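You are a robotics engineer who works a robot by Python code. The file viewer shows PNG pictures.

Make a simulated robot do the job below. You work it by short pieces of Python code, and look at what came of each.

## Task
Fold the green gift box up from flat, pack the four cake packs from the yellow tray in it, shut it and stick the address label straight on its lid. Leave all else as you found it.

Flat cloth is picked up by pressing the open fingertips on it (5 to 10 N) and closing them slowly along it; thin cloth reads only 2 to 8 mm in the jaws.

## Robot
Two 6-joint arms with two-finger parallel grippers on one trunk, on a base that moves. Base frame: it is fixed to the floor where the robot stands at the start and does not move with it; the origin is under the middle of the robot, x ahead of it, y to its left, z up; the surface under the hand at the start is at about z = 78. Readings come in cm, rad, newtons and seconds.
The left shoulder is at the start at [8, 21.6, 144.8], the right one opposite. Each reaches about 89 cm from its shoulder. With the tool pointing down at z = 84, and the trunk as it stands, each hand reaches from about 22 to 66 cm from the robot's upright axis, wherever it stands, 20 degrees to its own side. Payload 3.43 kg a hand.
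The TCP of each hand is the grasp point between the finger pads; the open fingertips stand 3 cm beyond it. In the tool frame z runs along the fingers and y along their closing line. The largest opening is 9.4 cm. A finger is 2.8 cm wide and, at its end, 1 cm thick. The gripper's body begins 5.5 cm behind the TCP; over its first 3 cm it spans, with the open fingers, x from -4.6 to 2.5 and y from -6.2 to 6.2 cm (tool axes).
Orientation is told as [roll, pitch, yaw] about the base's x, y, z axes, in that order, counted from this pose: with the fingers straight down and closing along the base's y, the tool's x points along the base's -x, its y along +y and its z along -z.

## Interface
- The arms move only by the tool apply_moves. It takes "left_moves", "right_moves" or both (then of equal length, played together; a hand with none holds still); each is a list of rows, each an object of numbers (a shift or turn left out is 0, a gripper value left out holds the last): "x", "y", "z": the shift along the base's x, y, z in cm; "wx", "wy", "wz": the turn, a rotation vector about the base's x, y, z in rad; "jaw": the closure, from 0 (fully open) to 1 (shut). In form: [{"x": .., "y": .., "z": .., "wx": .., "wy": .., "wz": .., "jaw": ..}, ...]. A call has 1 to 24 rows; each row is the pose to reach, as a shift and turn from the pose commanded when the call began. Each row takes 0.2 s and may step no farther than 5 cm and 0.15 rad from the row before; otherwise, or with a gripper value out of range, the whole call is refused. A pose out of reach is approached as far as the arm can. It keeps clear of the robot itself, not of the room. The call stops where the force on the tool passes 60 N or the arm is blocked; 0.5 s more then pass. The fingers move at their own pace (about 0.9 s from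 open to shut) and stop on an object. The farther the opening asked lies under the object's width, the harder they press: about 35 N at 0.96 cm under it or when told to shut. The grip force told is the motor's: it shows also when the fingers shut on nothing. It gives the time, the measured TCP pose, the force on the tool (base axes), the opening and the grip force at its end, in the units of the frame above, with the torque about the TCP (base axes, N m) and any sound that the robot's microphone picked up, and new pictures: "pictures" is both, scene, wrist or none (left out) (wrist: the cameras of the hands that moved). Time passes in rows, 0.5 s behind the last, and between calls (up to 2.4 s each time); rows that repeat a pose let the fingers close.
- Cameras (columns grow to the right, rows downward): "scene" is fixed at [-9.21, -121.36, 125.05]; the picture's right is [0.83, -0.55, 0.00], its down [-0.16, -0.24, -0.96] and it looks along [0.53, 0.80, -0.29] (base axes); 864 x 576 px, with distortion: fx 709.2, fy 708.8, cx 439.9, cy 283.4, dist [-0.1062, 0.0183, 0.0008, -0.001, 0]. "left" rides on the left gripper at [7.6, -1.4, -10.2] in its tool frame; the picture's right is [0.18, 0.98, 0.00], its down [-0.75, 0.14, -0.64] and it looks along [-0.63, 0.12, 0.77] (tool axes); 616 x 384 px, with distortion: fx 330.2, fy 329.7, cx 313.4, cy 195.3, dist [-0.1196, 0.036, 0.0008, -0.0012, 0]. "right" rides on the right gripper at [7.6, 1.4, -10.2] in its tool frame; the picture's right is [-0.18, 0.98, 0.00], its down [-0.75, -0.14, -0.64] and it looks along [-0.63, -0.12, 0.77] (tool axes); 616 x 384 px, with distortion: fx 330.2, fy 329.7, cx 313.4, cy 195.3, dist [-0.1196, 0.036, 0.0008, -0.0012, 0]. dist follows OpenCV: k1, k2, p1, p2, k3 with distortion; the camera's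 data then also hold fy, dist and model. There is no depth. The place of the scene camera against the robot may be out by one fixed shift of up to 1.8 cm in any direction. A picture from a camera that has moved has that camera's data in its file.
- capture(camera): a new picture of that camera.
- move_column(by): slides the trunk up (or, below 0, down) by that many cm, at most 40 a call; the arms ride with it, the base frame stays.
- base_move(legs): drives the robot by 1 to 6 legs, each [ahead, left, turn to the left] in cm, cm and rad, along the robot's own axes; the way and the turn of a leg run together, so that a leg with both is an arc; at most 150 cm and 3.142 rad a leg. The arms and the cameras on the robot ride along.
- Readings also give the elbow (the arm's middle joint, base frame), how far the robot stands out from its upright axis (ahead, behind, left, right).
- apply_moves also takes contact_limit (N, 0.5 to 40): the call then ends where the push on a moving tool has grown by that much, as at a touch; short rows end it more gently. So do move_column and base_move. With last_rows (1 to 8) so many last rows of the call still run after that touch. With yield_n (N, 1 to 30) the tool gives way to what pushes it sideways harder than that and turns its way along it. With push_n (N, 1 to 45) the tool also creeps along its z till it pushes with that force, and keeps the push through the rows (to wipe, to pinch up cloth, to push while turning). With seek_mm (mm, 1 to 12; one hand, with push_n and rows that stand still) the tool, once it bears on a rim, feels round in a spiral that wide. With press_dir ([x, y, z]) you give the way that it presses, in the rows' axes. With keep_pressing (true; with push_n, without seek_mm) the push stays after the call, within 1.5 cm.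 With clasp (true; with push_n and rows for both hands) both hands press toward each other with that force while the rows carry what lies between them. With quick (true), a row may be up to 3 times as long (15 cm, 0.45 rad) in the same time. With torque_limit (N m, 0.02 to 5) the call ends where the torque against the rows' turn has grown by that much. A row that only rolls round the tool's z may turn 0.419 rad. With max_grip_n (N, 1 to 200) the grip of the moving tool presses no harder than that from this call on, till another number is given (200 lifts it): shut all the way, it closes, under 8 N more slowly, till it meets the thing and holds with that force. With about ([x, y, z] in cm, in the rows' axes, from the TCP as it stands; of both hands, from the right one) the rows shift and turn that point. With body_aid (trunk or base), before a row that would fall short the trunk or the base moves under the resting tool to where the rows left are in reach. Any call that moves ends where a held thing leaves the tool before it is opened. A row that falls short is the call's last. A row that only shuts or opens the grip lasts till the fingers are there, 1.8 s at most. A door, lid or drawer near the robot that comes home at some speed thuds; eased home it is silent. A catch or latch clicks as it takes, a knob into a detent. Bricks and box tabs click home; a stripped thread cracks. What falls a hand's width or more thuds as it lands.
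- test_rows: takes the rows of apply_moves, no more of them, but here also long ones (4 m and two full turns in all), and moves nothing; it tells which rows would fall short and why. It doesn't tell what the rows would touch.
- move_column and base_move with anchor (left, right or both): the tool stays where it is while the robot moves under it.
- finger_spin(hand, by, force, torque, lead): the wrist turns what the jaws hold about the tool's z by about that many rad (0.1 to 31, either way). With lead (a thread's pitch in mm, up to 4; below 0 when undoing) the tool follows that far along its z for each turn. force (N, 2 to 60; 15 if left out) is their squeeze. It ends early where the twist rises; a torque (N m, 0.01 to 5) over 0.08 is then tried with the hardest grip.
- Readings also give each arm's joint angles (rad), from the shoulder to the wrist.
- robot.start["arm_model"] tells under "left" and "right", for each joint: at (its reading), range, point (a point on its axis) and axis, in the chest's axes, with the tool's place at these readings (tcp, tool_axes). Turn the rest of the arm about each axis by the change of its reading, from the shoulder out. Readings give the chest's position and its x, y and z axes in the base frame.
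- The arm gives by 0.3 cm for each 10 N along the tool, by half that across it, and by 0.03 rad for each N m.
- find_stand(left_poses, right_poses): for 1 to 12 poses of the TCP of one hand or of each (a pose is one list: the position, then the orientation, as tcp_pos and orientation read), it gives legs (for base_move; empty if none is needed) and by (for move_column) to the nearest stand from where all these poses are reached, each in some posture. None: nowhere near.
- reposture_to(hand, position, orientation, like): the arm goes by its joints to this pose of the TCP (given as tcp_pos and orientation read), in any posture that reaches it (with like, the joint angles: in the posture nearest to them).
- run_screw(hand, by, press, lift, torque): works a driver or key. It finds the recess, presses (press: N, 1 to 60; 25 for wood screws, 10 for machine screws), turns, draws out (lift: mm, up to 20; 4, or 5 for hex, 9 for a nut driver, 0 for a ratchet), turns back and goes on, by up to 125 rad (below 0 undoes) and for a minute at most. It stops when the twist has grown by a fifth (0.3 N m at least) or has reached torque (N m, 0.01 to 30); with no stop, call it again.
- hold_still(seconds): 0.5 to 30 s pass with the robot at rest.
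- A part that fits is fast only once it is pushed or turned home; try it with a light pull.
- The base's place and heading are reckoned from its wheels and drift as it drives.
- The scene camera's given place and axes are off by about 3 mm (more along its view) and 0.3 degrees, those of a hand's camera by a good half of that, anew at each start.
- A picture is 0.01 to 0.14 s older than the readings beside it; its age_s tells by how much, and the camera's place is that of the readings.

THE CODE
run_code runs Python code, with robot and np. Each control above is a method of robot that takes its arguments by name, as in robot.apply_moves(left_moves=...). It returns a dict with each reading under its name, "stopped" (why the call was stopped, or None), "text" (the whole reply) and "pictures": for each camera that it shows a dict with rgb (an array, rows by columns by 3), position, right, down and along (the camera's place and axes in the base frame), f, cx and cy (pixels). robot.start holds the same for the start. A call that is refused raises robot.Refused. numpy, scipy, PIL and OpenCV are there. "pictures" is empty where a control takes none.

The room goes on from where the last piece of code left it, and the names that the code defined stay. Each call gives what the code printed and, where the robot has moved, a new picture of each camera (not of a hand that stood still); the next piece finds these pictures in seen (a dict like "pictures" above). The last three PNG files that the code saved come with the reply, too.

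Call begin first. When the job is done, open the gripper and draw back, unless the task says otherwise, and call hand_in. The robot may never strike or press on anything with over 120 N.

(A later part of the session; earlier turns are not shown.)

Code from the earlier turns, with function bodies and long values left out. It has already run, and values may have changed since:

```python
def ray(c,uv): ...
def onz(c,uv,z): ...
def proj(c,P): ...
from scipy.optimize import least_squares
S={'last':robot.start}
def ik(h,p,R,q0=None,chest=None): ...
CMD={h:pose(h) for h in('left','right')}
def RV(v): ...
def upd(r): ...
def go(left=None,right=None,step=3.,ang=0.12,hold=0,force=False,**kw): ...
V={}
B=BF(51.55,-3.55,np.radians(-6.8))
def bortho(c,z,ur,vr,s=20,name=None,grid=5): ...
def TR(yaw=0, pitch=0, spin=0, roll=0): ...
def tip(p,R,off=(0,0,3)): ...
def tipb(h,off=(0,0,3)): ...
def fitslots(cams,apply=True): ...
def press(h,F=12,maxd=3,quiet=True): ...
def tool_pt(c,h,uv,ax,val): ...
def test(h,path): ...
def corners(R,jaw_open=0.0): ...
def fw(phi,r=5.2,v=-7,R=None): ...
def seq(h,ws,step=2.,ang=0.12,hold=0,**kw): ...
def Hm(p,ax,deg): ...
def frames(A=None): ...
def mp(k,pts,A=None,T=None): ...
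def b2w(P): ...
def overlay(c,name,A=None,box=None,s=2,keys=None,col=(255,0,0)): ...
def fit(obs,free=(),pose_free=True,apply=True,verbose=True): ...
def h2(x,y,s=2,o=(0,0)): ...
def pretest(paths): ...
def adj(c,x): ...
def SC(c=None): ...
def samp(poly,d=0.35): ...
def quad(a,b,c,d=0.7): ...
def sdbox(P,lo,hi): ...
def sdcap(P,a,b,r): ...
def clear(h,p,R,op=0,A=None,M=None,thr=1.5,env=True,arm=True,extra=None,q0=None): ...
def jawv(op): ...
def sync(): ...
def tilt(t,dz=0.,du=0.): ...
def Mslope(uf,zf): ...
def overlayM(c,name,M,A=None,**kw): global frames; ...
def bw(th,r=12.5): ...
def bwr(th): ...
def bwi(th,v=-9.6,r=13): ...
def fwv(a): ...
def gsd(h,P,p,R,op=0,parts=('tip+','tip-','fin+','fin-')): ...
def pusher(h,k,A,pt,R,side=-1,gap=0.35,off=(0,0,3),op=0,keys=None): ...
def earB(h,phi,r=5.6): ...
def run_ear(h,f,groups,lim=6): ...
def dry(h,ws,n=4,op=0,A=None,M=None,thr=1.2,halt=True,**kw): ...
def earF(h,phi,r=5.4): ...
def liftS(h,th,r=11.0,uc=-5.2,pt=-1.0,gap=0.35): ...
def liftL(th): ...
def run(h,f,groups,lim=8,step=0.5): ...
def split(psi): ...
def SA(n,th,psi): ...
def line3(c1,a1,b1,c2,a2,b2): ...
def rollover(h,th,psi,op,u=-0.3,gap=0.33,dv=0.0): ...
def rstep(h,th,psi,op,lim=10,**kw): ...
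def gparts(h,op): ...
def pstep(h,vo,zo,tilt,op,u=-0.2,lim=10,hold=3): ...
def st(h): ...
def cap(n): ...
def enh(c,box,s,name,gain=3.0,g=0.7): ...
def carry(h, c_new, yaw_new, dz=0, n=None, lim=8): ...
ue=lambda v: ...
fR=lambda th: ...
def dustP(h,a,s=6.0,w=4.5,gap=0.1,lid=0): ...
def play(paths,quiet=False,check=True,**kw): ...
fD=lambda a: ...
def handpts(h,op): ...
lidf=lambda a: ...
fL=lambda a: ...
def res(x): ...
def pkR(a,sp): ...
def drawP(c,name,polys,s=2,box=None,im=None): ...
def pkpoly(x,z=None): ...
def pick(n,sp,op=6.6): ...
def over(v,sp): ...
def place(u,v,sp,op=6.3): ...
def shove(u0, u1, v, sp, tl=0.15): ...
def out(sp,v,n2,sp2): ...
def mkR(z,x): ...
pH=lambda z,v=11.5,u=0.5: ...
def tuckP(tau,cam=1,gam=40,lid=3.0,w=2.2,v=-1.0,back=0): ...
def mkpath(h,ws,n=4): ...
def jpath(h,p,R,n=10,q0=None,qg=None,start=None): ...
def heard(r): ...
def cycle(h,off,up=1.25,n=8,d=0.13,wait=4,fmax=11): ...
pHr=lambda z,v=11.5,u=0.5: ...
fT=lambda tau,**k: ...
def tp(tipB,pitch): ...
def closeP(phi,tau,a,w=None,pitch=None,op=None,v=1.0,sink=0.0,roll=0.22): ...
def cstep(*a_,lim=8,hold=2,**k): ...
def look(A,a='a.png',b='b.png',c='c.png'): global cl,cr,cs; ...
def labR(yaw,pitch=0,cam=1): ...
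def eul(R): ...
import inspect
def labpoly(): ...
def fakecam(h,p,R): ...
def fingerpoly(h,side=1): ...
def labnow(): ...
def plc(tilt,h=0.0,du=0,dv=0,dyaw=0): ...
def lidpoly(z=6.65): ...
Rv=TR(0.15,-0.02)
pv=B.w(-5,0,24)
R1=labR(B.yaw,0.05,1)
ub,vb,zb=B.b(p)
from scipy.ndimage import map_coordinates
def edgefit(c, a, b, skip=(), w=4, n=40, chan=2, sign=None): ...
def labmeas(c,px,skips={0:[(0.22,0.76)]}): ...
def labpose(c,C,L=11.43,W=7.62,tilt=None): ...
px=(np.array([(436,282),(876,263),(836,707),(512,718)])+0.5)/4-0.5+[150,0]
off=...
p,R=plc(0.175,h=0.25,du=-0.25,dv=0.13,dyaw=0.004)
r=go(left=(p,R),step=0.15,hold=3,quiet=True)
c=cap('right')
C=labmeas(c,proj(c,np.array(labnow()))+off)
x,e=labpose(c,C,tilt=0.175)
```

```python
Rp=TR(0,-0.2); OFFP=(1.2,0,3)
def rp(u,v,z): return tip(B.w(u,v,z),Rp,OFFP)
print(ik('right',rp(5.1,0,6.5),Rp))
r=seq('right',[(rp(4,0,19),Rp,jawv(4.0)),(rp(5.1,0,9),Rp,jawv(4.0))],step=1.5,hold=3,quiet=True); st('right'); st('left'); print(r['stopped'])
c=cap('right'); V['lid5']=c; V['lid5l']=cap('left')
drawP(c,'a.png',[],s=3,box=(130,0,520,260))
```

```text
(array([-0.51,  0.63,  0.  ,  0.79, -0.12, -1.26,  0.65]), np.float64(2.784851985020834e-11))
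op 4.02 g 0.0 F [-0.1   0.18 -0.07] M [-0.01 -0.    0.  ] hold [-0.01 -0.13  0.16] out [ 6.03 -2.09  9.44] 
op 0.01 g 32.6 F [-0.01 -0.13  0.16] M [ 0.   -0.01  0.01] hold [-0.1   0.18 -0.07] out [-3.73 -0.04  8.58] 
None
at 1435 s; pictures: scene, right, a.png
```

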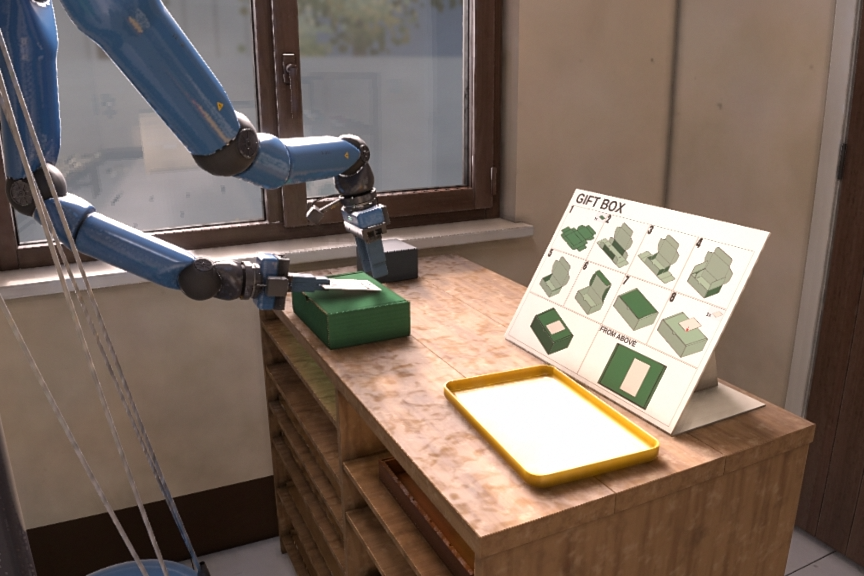

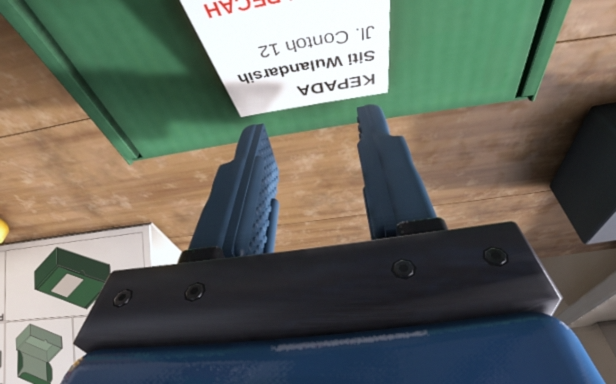

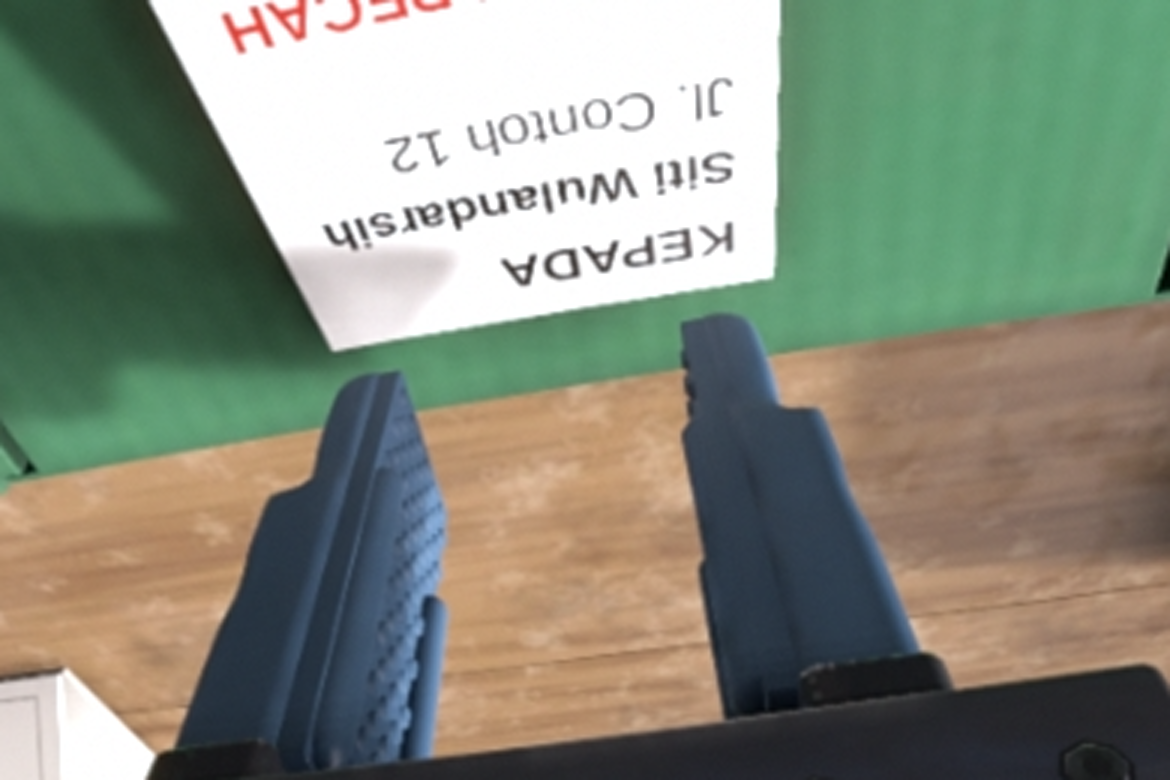

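```python
p,R=plc(0.175,h=-0.02,du=-0.25,dv=0.13,dyaw=0.005)
r=go(left=(p,R),step=0.07,hold=3,quiet=True); st('left'); print([np.round(B.b(x),2) for x in labnow()])
r=go(right=(rp(5.0,0,7.3),Rp),step=0.4,hold=3,quiet=True); st('right')
z=7.3
while z>6.4:
    z-=0.1
    r=go(right=(rp(5.0,0,z),Rp),step=0.1,hold=3,quiet=True); F=np.array(r.get('right_mean force',r['right_contact_force'])); print(round(z,2),F,r['left_contact_force'],np.round(tipb('right',OFFP),2))
    if F[2]>3: break
c=cap('right'); V['lid6']=c; V['lid6l']=cap('left')
drawP(c,'a.png',[],s=3,box=(130,0,520,260)); drawP(V['lid6l'],'b.png',[],s=4,box=(130,0,400,260))
```

```text
op 0.01 g 32.5 F [ 0.11 -0.48  0.48] M [ 0.   -0.02 -0.02] hold [-0.31 -0.   -0.28] out [-3.75  0.08  8.32] 
[array([-5.65, -3.58,  8.65]), array([-5.7 ,  4.05,  8.65]), array([5.56, 4.13, 6.7 ]), array([ 5.61, -3.5 ,  6.69])]
op 4.02 g 0.1 F [ 0.05  0.33 -0.12] M [-0.    0.01  0.  ] hold [0.25 0.03 0.58] out [ 6.08 -2.15  7.67] 
7.2 [0.   0.16 0.29] [-0.3, 0.1, -0.8] [ 5.01 -0.13  7.26]
7.1 [-0.33  0.01  0.18] [-0.2, -0.2, 0.1] [ 5.   -0.18  7.25]
7.0 [-0.07 -0.05 -0.12] [0.0, 0.7, -0.1] [ 5.01 -0.17  7.21]
6.9 [-0.15 -0.22  0.12] [-1.3, -0.1, -0.6] [5.   0.03 7.07]
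6.8 [ 0.27 -0.36 -0.36] [-0.4, 0.3, 0.1] [4.97 0.05 7.02]
6.7 [0.62 0.48 2.65] [0.7, -0.6, -0.1] [4.97 0.07 6.89]
6.6 [0.34 1.31 2.73] [0.8, -0.6, -1.3] [4.97 0.05 6.89]
6.5 [ 0.36 -1.78  4.83] [0.3, 0.1, -0.6] [4.98 0.06 6.88]
at 1445 s; pictures: scene, right, a.png, b.png
```

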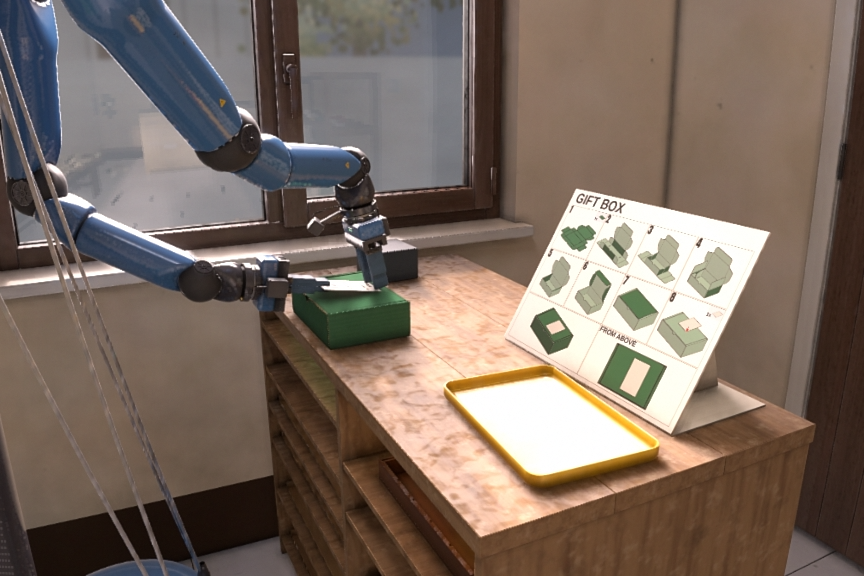

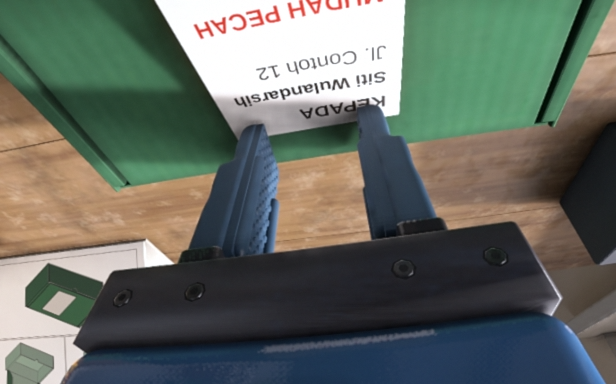

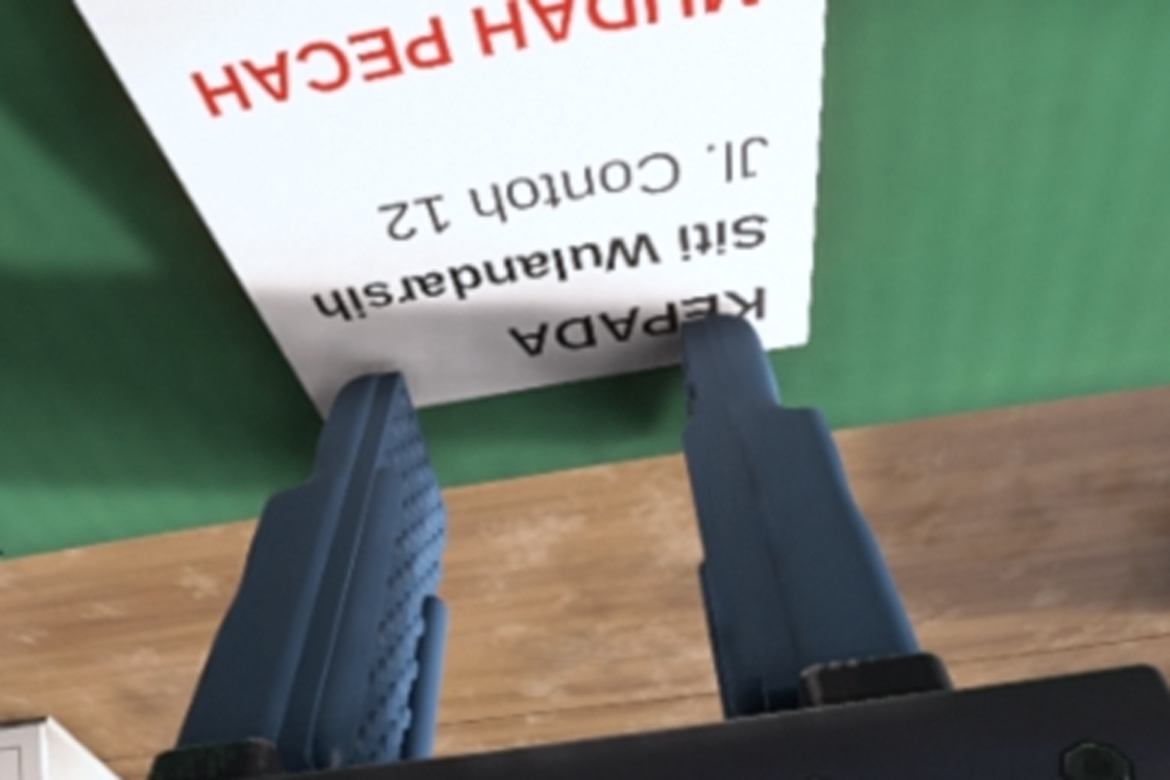

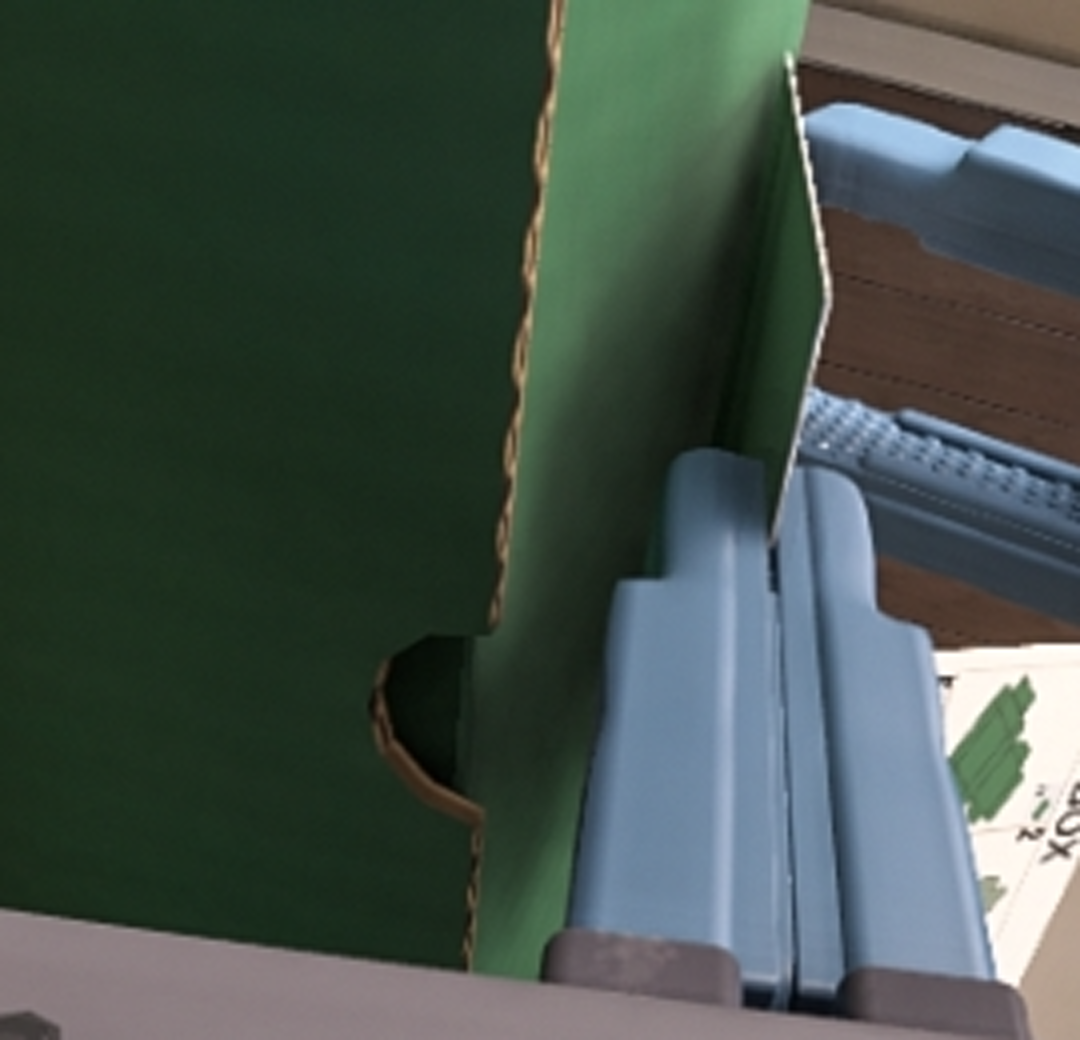

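```python
bortho(V['lid6'],6.7,(0,10),(-14,14),s=40,name='c.png',grid=2)
p,R=CMD['left'][0].copy(),CMD['left'][1].copy()
r=go(left=(p+[0,0,0.1],R,jawv(0.6)),hold=5,quiet=True); st('left'); st('right')
V['lid7l']=cap('left'); drawP(V['lid7l'],'a.png',[],s=4,box=(130,0,400,260))
r=go(left=(p+[0,0,0.1]-B.R[:,0]*1.2,R),step=0.2,hold=2,quiet=True); st('left'); st('right')
V['lid8l']=cap('left'); drawP(V['lid8l'],'b.png',[],s=4,box=(130,0,400,260))
```

```text
op 0.6 g 0.0 F [ 0.23  0.05 -0.39] M [0.03 0.   0.  ] hold [ 0.67 -1.22  4.53] out [-3.64 -0.09  8.75] 
op 4.02 g 0.1 F [ 0.67 -1.22  4.53] M [-0.01  0.06  0.01] hold [ 0.23  0.05 -0.39] out [ 6.13 -1.93  7.11] 
op 0.6 g 0.1 F [ 0.47  0.56 -0.64] M [-0.    0.01  0.03] hold [ 0.75 -0.72  4.26] out [-4.99 -0.1   8.66] 
op 4.02 g 0.0 F [ 0.75 -0.72  4.26] M [-0.04  0.03  0.01] hold [ 0.47  0.56 -0.64] out [ 6.1  -1.91  7.09]
at 1448 s; pictures: scene, left, c.png, a.png, b.png
```

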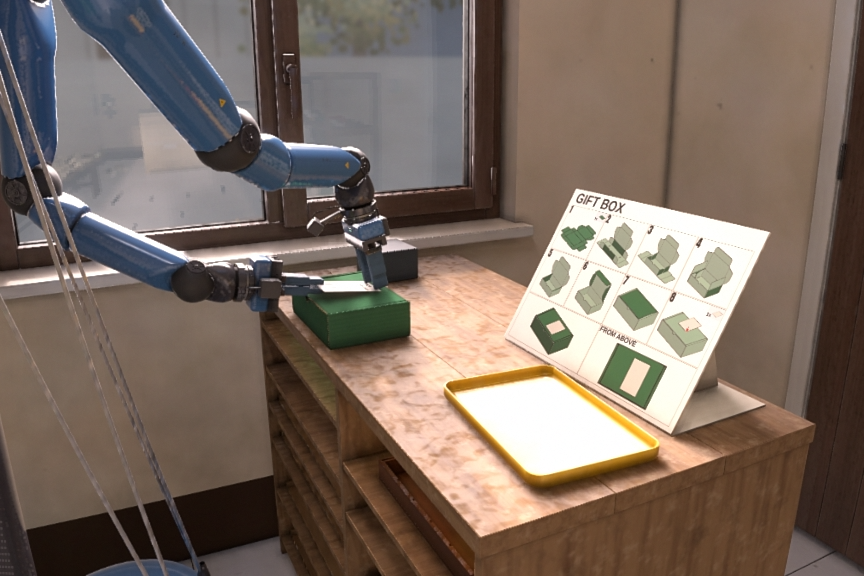

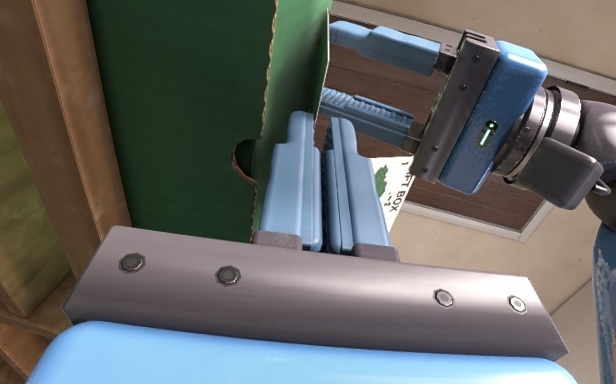

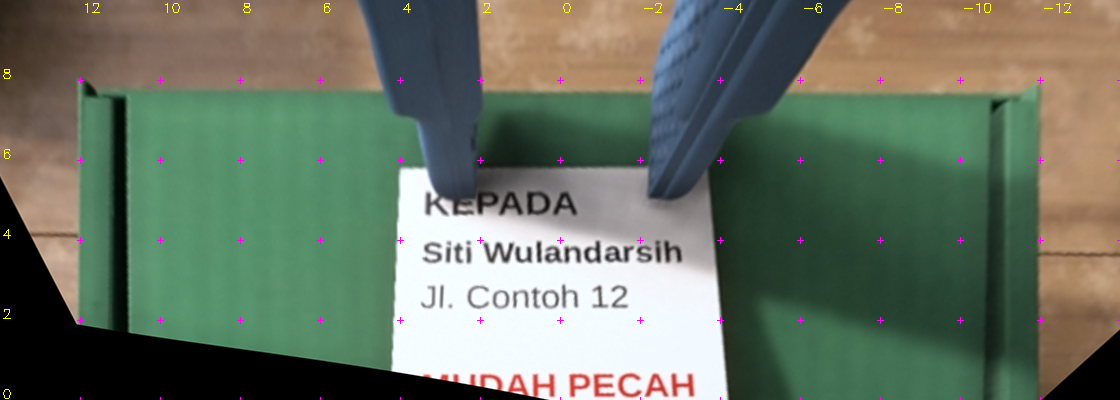

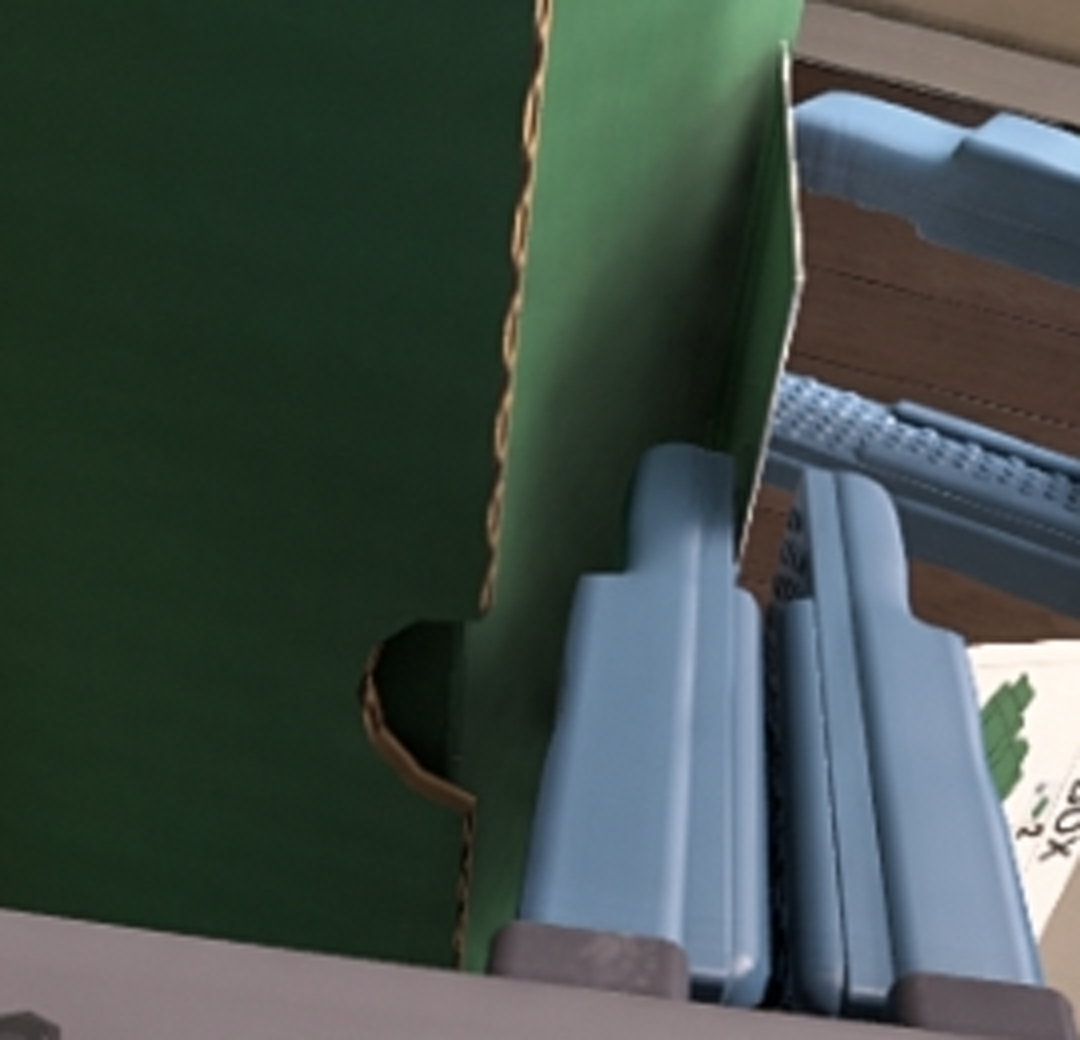

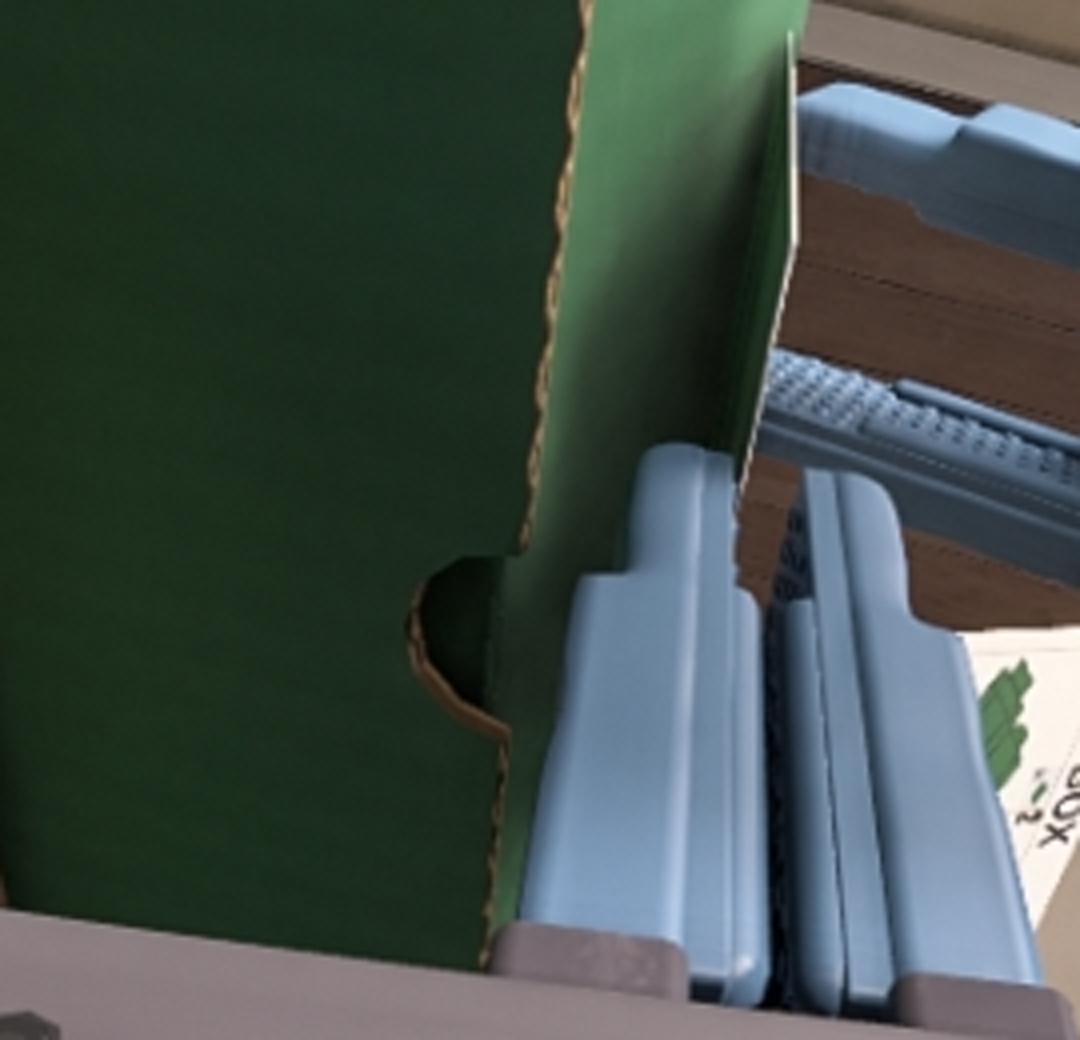

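```python
r=go(left=(p+[0,0,0.1]-B.R[:,0]*3.2,R),step=0.2,hold=3,quiet=True); st('left'); st('right'); print(r['left_joint angles'])
V['lid9l']=cap('left'); drawP(V['lid9l'],'b.png',[],s=4,box=(130,0,400,260))
V['lid9']=cap('right'); bortho(V['lid9'],6.7,(0,10),(-14,14),s=40,name='c.png',grid=2)
```

```text
op 0.59 g 0.0 F [-0.09 -0.13 -0.26] M [-0.01 -0.   -0.02] hold [-0.32 -0.61  1.53] out [-6.95 -0.09  8.71] 
op 4.02 g 0.0 F [-0.32 -0.61  1.53] M [-0.04 -0.    0.04] hold [-0.09 -0.13 -0.26] out [ 5.98 -2.02  6.88] 
[-0.654, -0.271, 0.0, 1.4, 1.194, 0.586, -2.594]
at 1451 s; pictures: scene, left, b.png, c.png
```

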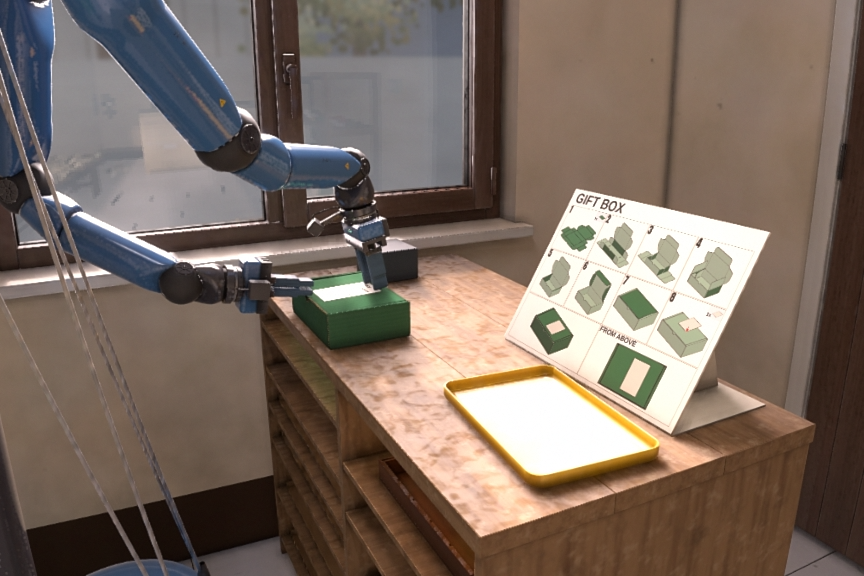

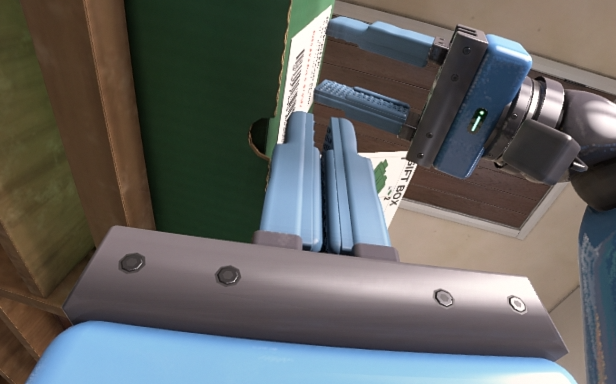

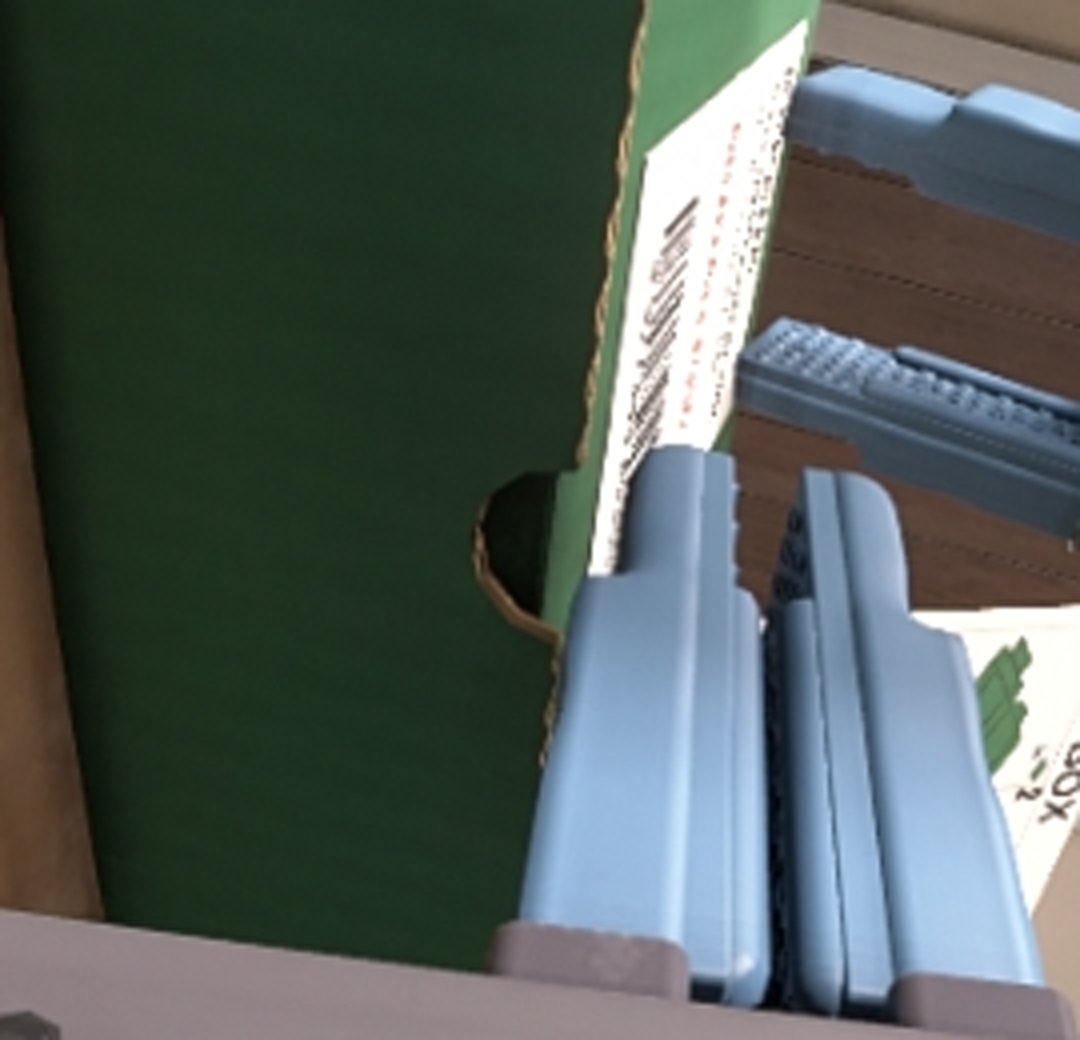

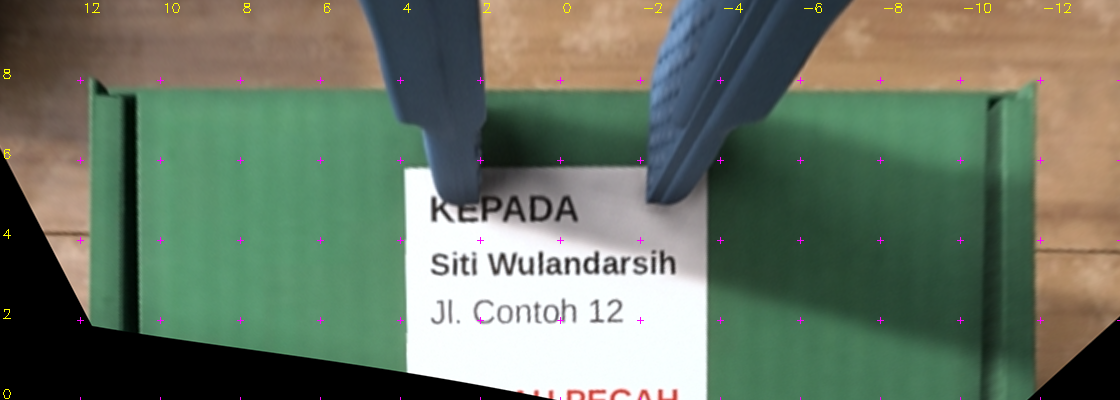

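```python
r=go(right=(rp(5.0,0,9),Rp),step=0.3,hold=1,quiet=True); st('right')
ub,vb,zb=B.b(CMD['left'][0]); R1=labR(B.yaw,0.0,1)
r=seq('left',[(B.w(ub,vb,zb+2),R),(B.w(ub,vb+1,zb+2),R1),(B.w(ub,22,zb+2),R1)],step=0.8,ang=0.04,hold=2,quiet=True); st('left'); print(r['stopped'],r['left_joint angles'])
r=seq('right',[(rp(4,0,16),Rp,0.0),(pv,Rv,0.0)],step=2,hold=3,quiet=True)
c=cap('right'); V['lid10']=c
bortho(c,6.62,(-10,10),(-14,14),s=40,name='a.png',grid=2)
def labcheck(c):
    px=proj(c,np.array([B.w(u,v,6.65) for u,v in((-5.6,-3.75),(-5.6,3.87),(5.83,3.87),(5.83,-3.75))]))
    C=labmeas(c,px,skips={}); x,e=labpose(c,C); print('label far-mid u,v,z,yaw,pitch,roll',np.round(x,3).tolist(),round(e,2))
labcheck(c)
```

```text
op 4.02 g 0.0 F [0.15 0.42 0.2 ] M [-0.01  0.01  0.02] hold [-0.53  0.24 -0.4 ] out [ 6.08 -2.03  9.29] 
op 0.59 g 0.1 F [ 0.14  0.07 -0.23] M [-0.01  0.02 -0.02] hold [0.1  0.08 0.33] out [-6.84 22.04 11.28] 
None [0.454, -0.246, 0.0, 1.328, -0.932, 0.724, -0.784]
label far-mid u,v,z,yaw,pitch,roll [5.643, 0.164, 6.687, 0.005, -0.017, 0.0] 0.21
at 1464 s; pictures: scene, right, left, a.png
```

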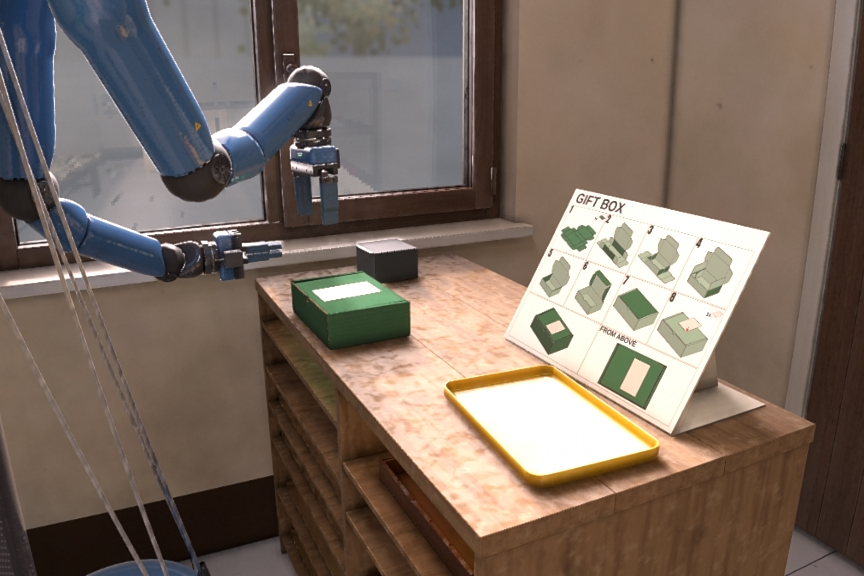

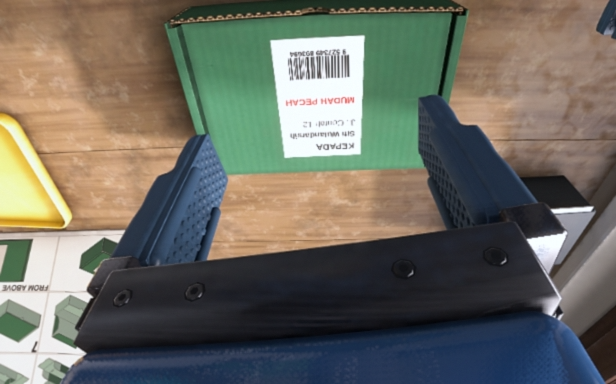

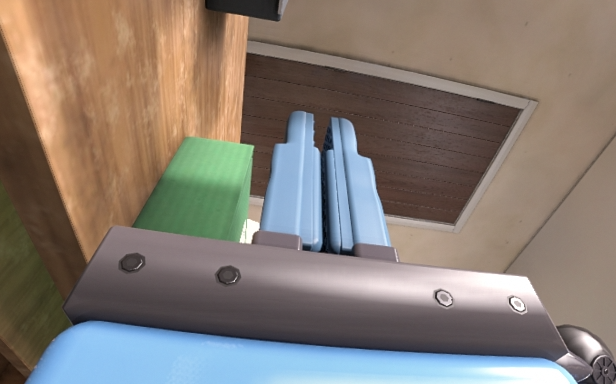

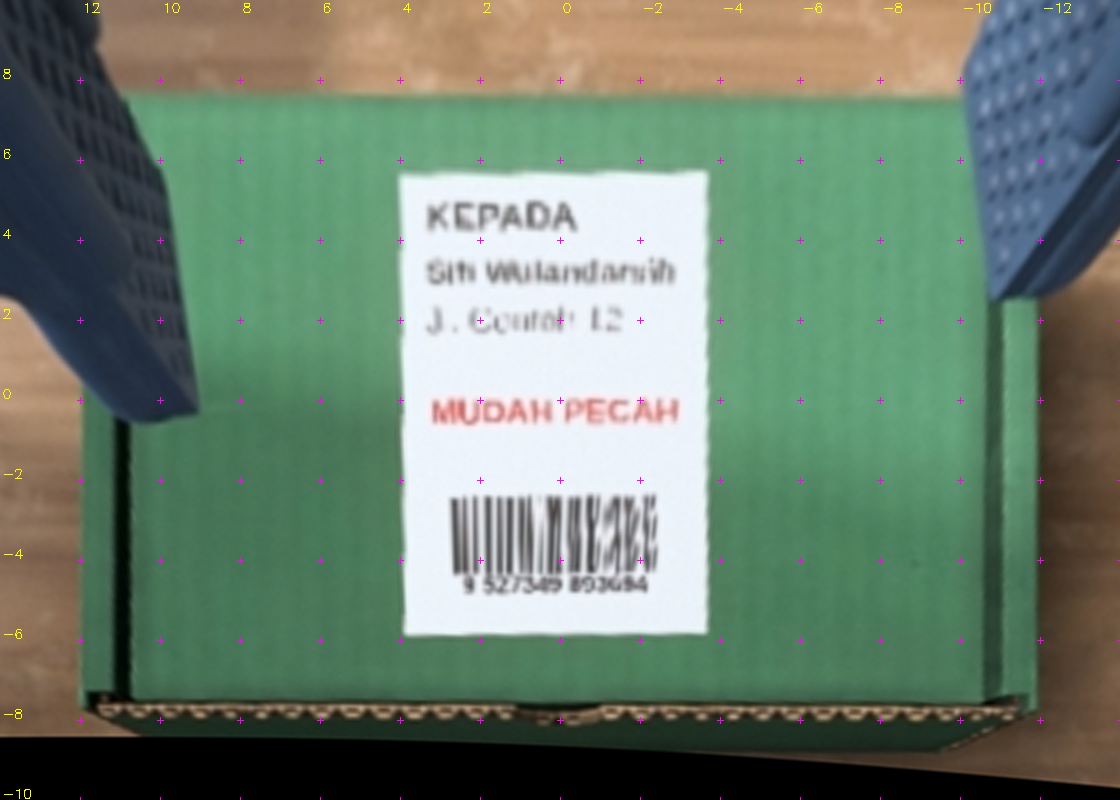

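```python
def dab(u,v,op,F=10,pitch=-0.2,zmin=5.9,z0=6.85):
    R=TR(0,pitch); of=(1.2,0,3) if pitch<-0.05 else (0,0,3)
    P=lambda z: tip(B.w(u,v,z),R,of)
    seq('right',[(P(8.5),R,jawv(op) if op>0 else 0.99)],step=2,hold=4,quiet=True)
    go(right=(P(z0+0.2),R),step=0.4,hold=1,quiet=True)
    z=z0+0.2; log=[]
    while z>zmin:
        z-=0.15
        r=go(right=(P(z),R),step=0.15,hold=2,quiet=True); f=np.array(r.get('right_mean force',r['right_contact_force'])); log.append((round(z,2),round(float(f[2]),1),round(float(tipb('right',of)[2]),2)))
        if f[2]>F or r['stopped']: break
    r=robot.hold_still(seconds=1.2); upd(r); print((u,v),log,r['right_mean force']); heard(r)
    out=cap('left')
    go(right=(P(8.5),R),step=0.4,quiet=True)
    return out
for pt in (0,-0.1,-0.2):
    for u in (4.3,0,-4.3): print(pt,u,np.round(ik('right',tip(B.w(u,0,6),TR(0,pt)),TR(0,pt))[0],2))
dab(4.6,0.1,4.2)
dab(2.2,0.1,4.2)
c=cap('right'); drawP(c,'a.png',[],s=2)
```

```text
0 4.3 [-0.48  0.77  0.    0.53  0.   -1.3   0.59]
0 0 [-0.53  0.57  0.    0.89  0.   -1.46  0.64]
0 -4.3 [-0.58  0.44  0.    1.1   0.   -1.55  0.69]
-0.1 4.3 [-0.5   0.65  0.    0.75 -0.06 -1.32  0.63]
-0.1 0 [-0.55  0.5   0.    1.01 -0.06 -1.43  0.67]
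-0.1 -4.3 [-0.61  0.38  0.    1.19 -0.07 -1.5   0.72]
-0.2 4.3 [-0.53  0.57  0.    0.88 -0.12 -1.29  0.67]
-0.2 0 [-0.58  0.44  0.    1.1  -0.13 -1.38  0.71]
-0.2 -4.3 [-0.64  0.33  0.    1.26 -0.14 -1.45  0.76]
(4.6, 0.1) [(6.9, 0.3, 6.91), (6.75, -0.0, 6.94), (6.6, 0.1, 6.8), (6.45, 1.6, 6.76), (6.3, 5.2, 6.74), (6.15, 7.7, 6.72), (6.0, 11.4, 6.71)] [-1.4, -4.63, 10.86]
(2.2, 0.1) [(6.9, 0.1, 7.03), (6.75, 0.2, 6.87), (6.6, 0.4, 6.89), (6.45, 0.7, 6.7), (6.3, 2.4, 6.69), (6.15, 6.6, 6.67), (6.0, 8.4, 6.67), (5.85, 12.5, 6.66)] [-1.76, -1.85, 12.74]
at 1487 s; pictures: scene, right, a.png
```

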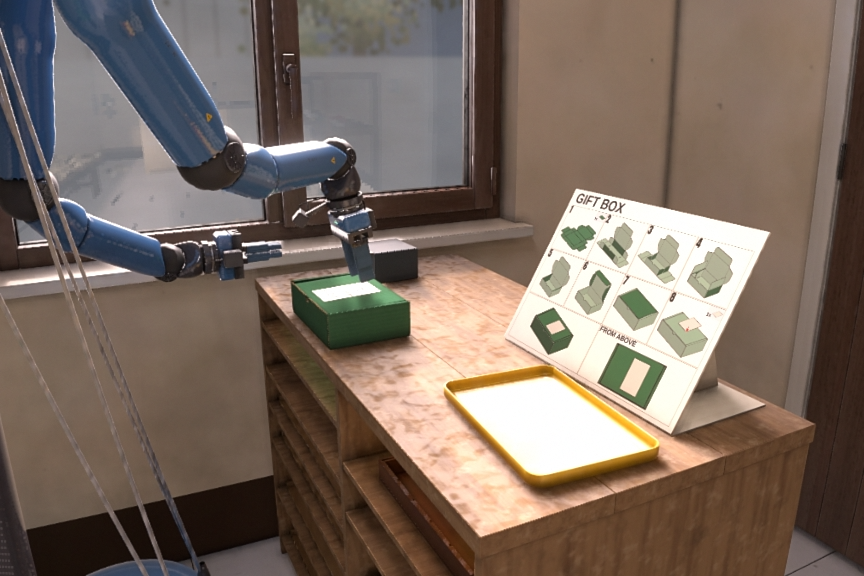

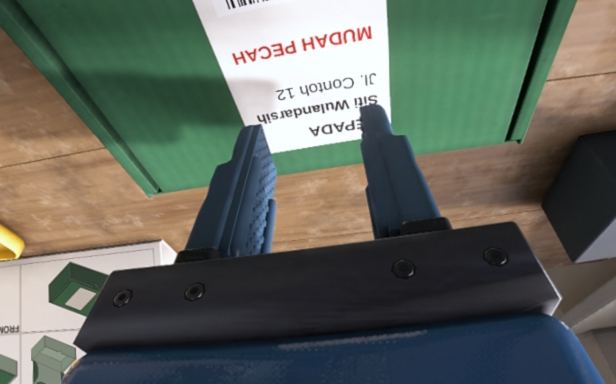

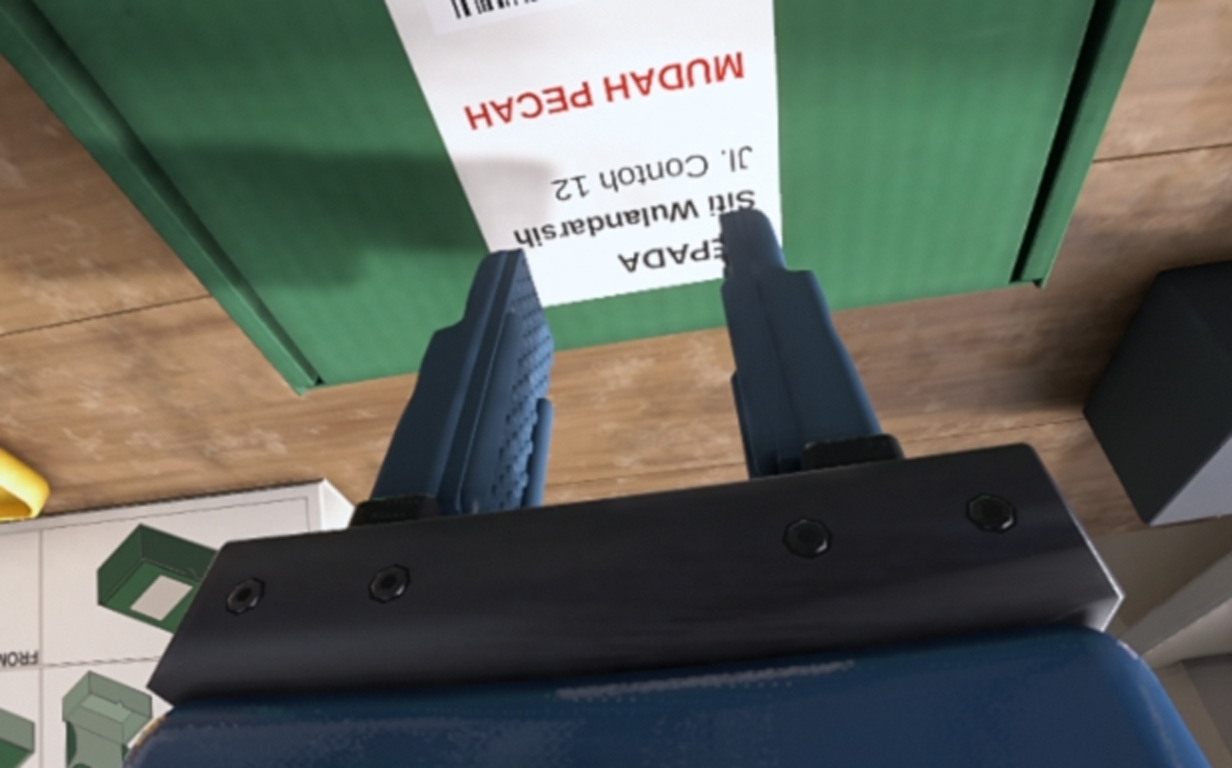

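```python
dab(0,0.1,4.2,F=9,pitch=0,zmin=5.6,z0=6.6)
dab(-2.2,0.1,4.2,F=9,pitch=0,zmin=5.6,z0=6.55)
dab(-4.2,0.1,4.2,F=9,pitch=0,zmin=5.6,z0=6.5)
dab(-4.0,0.1,0.6,F=9,pitch=0,zmin=5.6,z0=6.5)
dab(0,0.1,0.6,F=9,pitch=0,zmin=5.6,z0=6.55)
dab(3.8,0.1,0.6,F=9,pitch=-0.2,zmin=5.6,z0=6.6)
r=seq('right',[(rp(3,0,16),Rp,0.0),(pv,Rv,0.0)],step=2,hold=3,quiet=True)
c=cap('right'); V['lid11']=c
bortho(c,6.62,(-10,10),(-14,14),s=40,name='a.png',grid=2); labcheck(c)
```

```text
(0, 0.1) [(6.65, -0.6, 6.66), (6.5, -0.2, 6.62), (6.35, 2.6, 6.56), (6.2, 4.8, 6.55), (6.05, 7.4, 6.54), (5.9, 11.0, 6.53)] [-2.92, -2.39, 11.2]
(-2.2, 0.1) [(6.6, -0.0, 6.68), (6.45, 0.1, 6.6), (6.3, 0.3, 6.44), (6.15, 4.6, 6.42), (6.0, 7.1, 6.41), (5.85, 9.1, 6.41)] [-2.18, -1.53, 9.22]
(-4.2, 0.1) [(6.55, -0.5, 6.55), (6.4, -0.0, 6.56), (6.25, -0.4, 6.42), (6.1, 2.9, 6.4), (5.95, 8.8, 6.38), (5.8, 11.2, 6.37)] [-4.02, -0.69, 11.5]
(-4.0, 0.1) [(6.55, 0.5, 6.55), (6.4, -0.5, 6.52), (6.25, 2.6, 6.45), (6.1, 5.3, 6.44), (5.95, 7.1, 6.44), (5.8, 10.5, 6.42)] [-1.19, -0.17, 10.58]
(0, 0.1) [(6.6, 0.1, 6.67), (6.45, -0.3, 6.59), (6.3, 2.6, 6.58), (6.15, 6.5, 6.56), (6.0, 8.8, 6.55), (5.85, 13.3, 6.54)] [-2.66, -3.55, 13.19]
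(3.8, 0.1) [(6.65, -0.1, 6.81), (6.5, -0.7, 6.7), (6.35, 2.3, 6.68), (6.2, 6.2, 6.66), (6.05, 8.5, 6.65), (5.9, 12.4, 6.68)] [-1.7, -1.81, 12.19]
label far-mid u,v,z,yaw,pitch,roll [5.84, 0.18, 6.694, 0.006, -0.028, 0.0] 0.2
at 1549 s; pictures: scene, right, a.png
```

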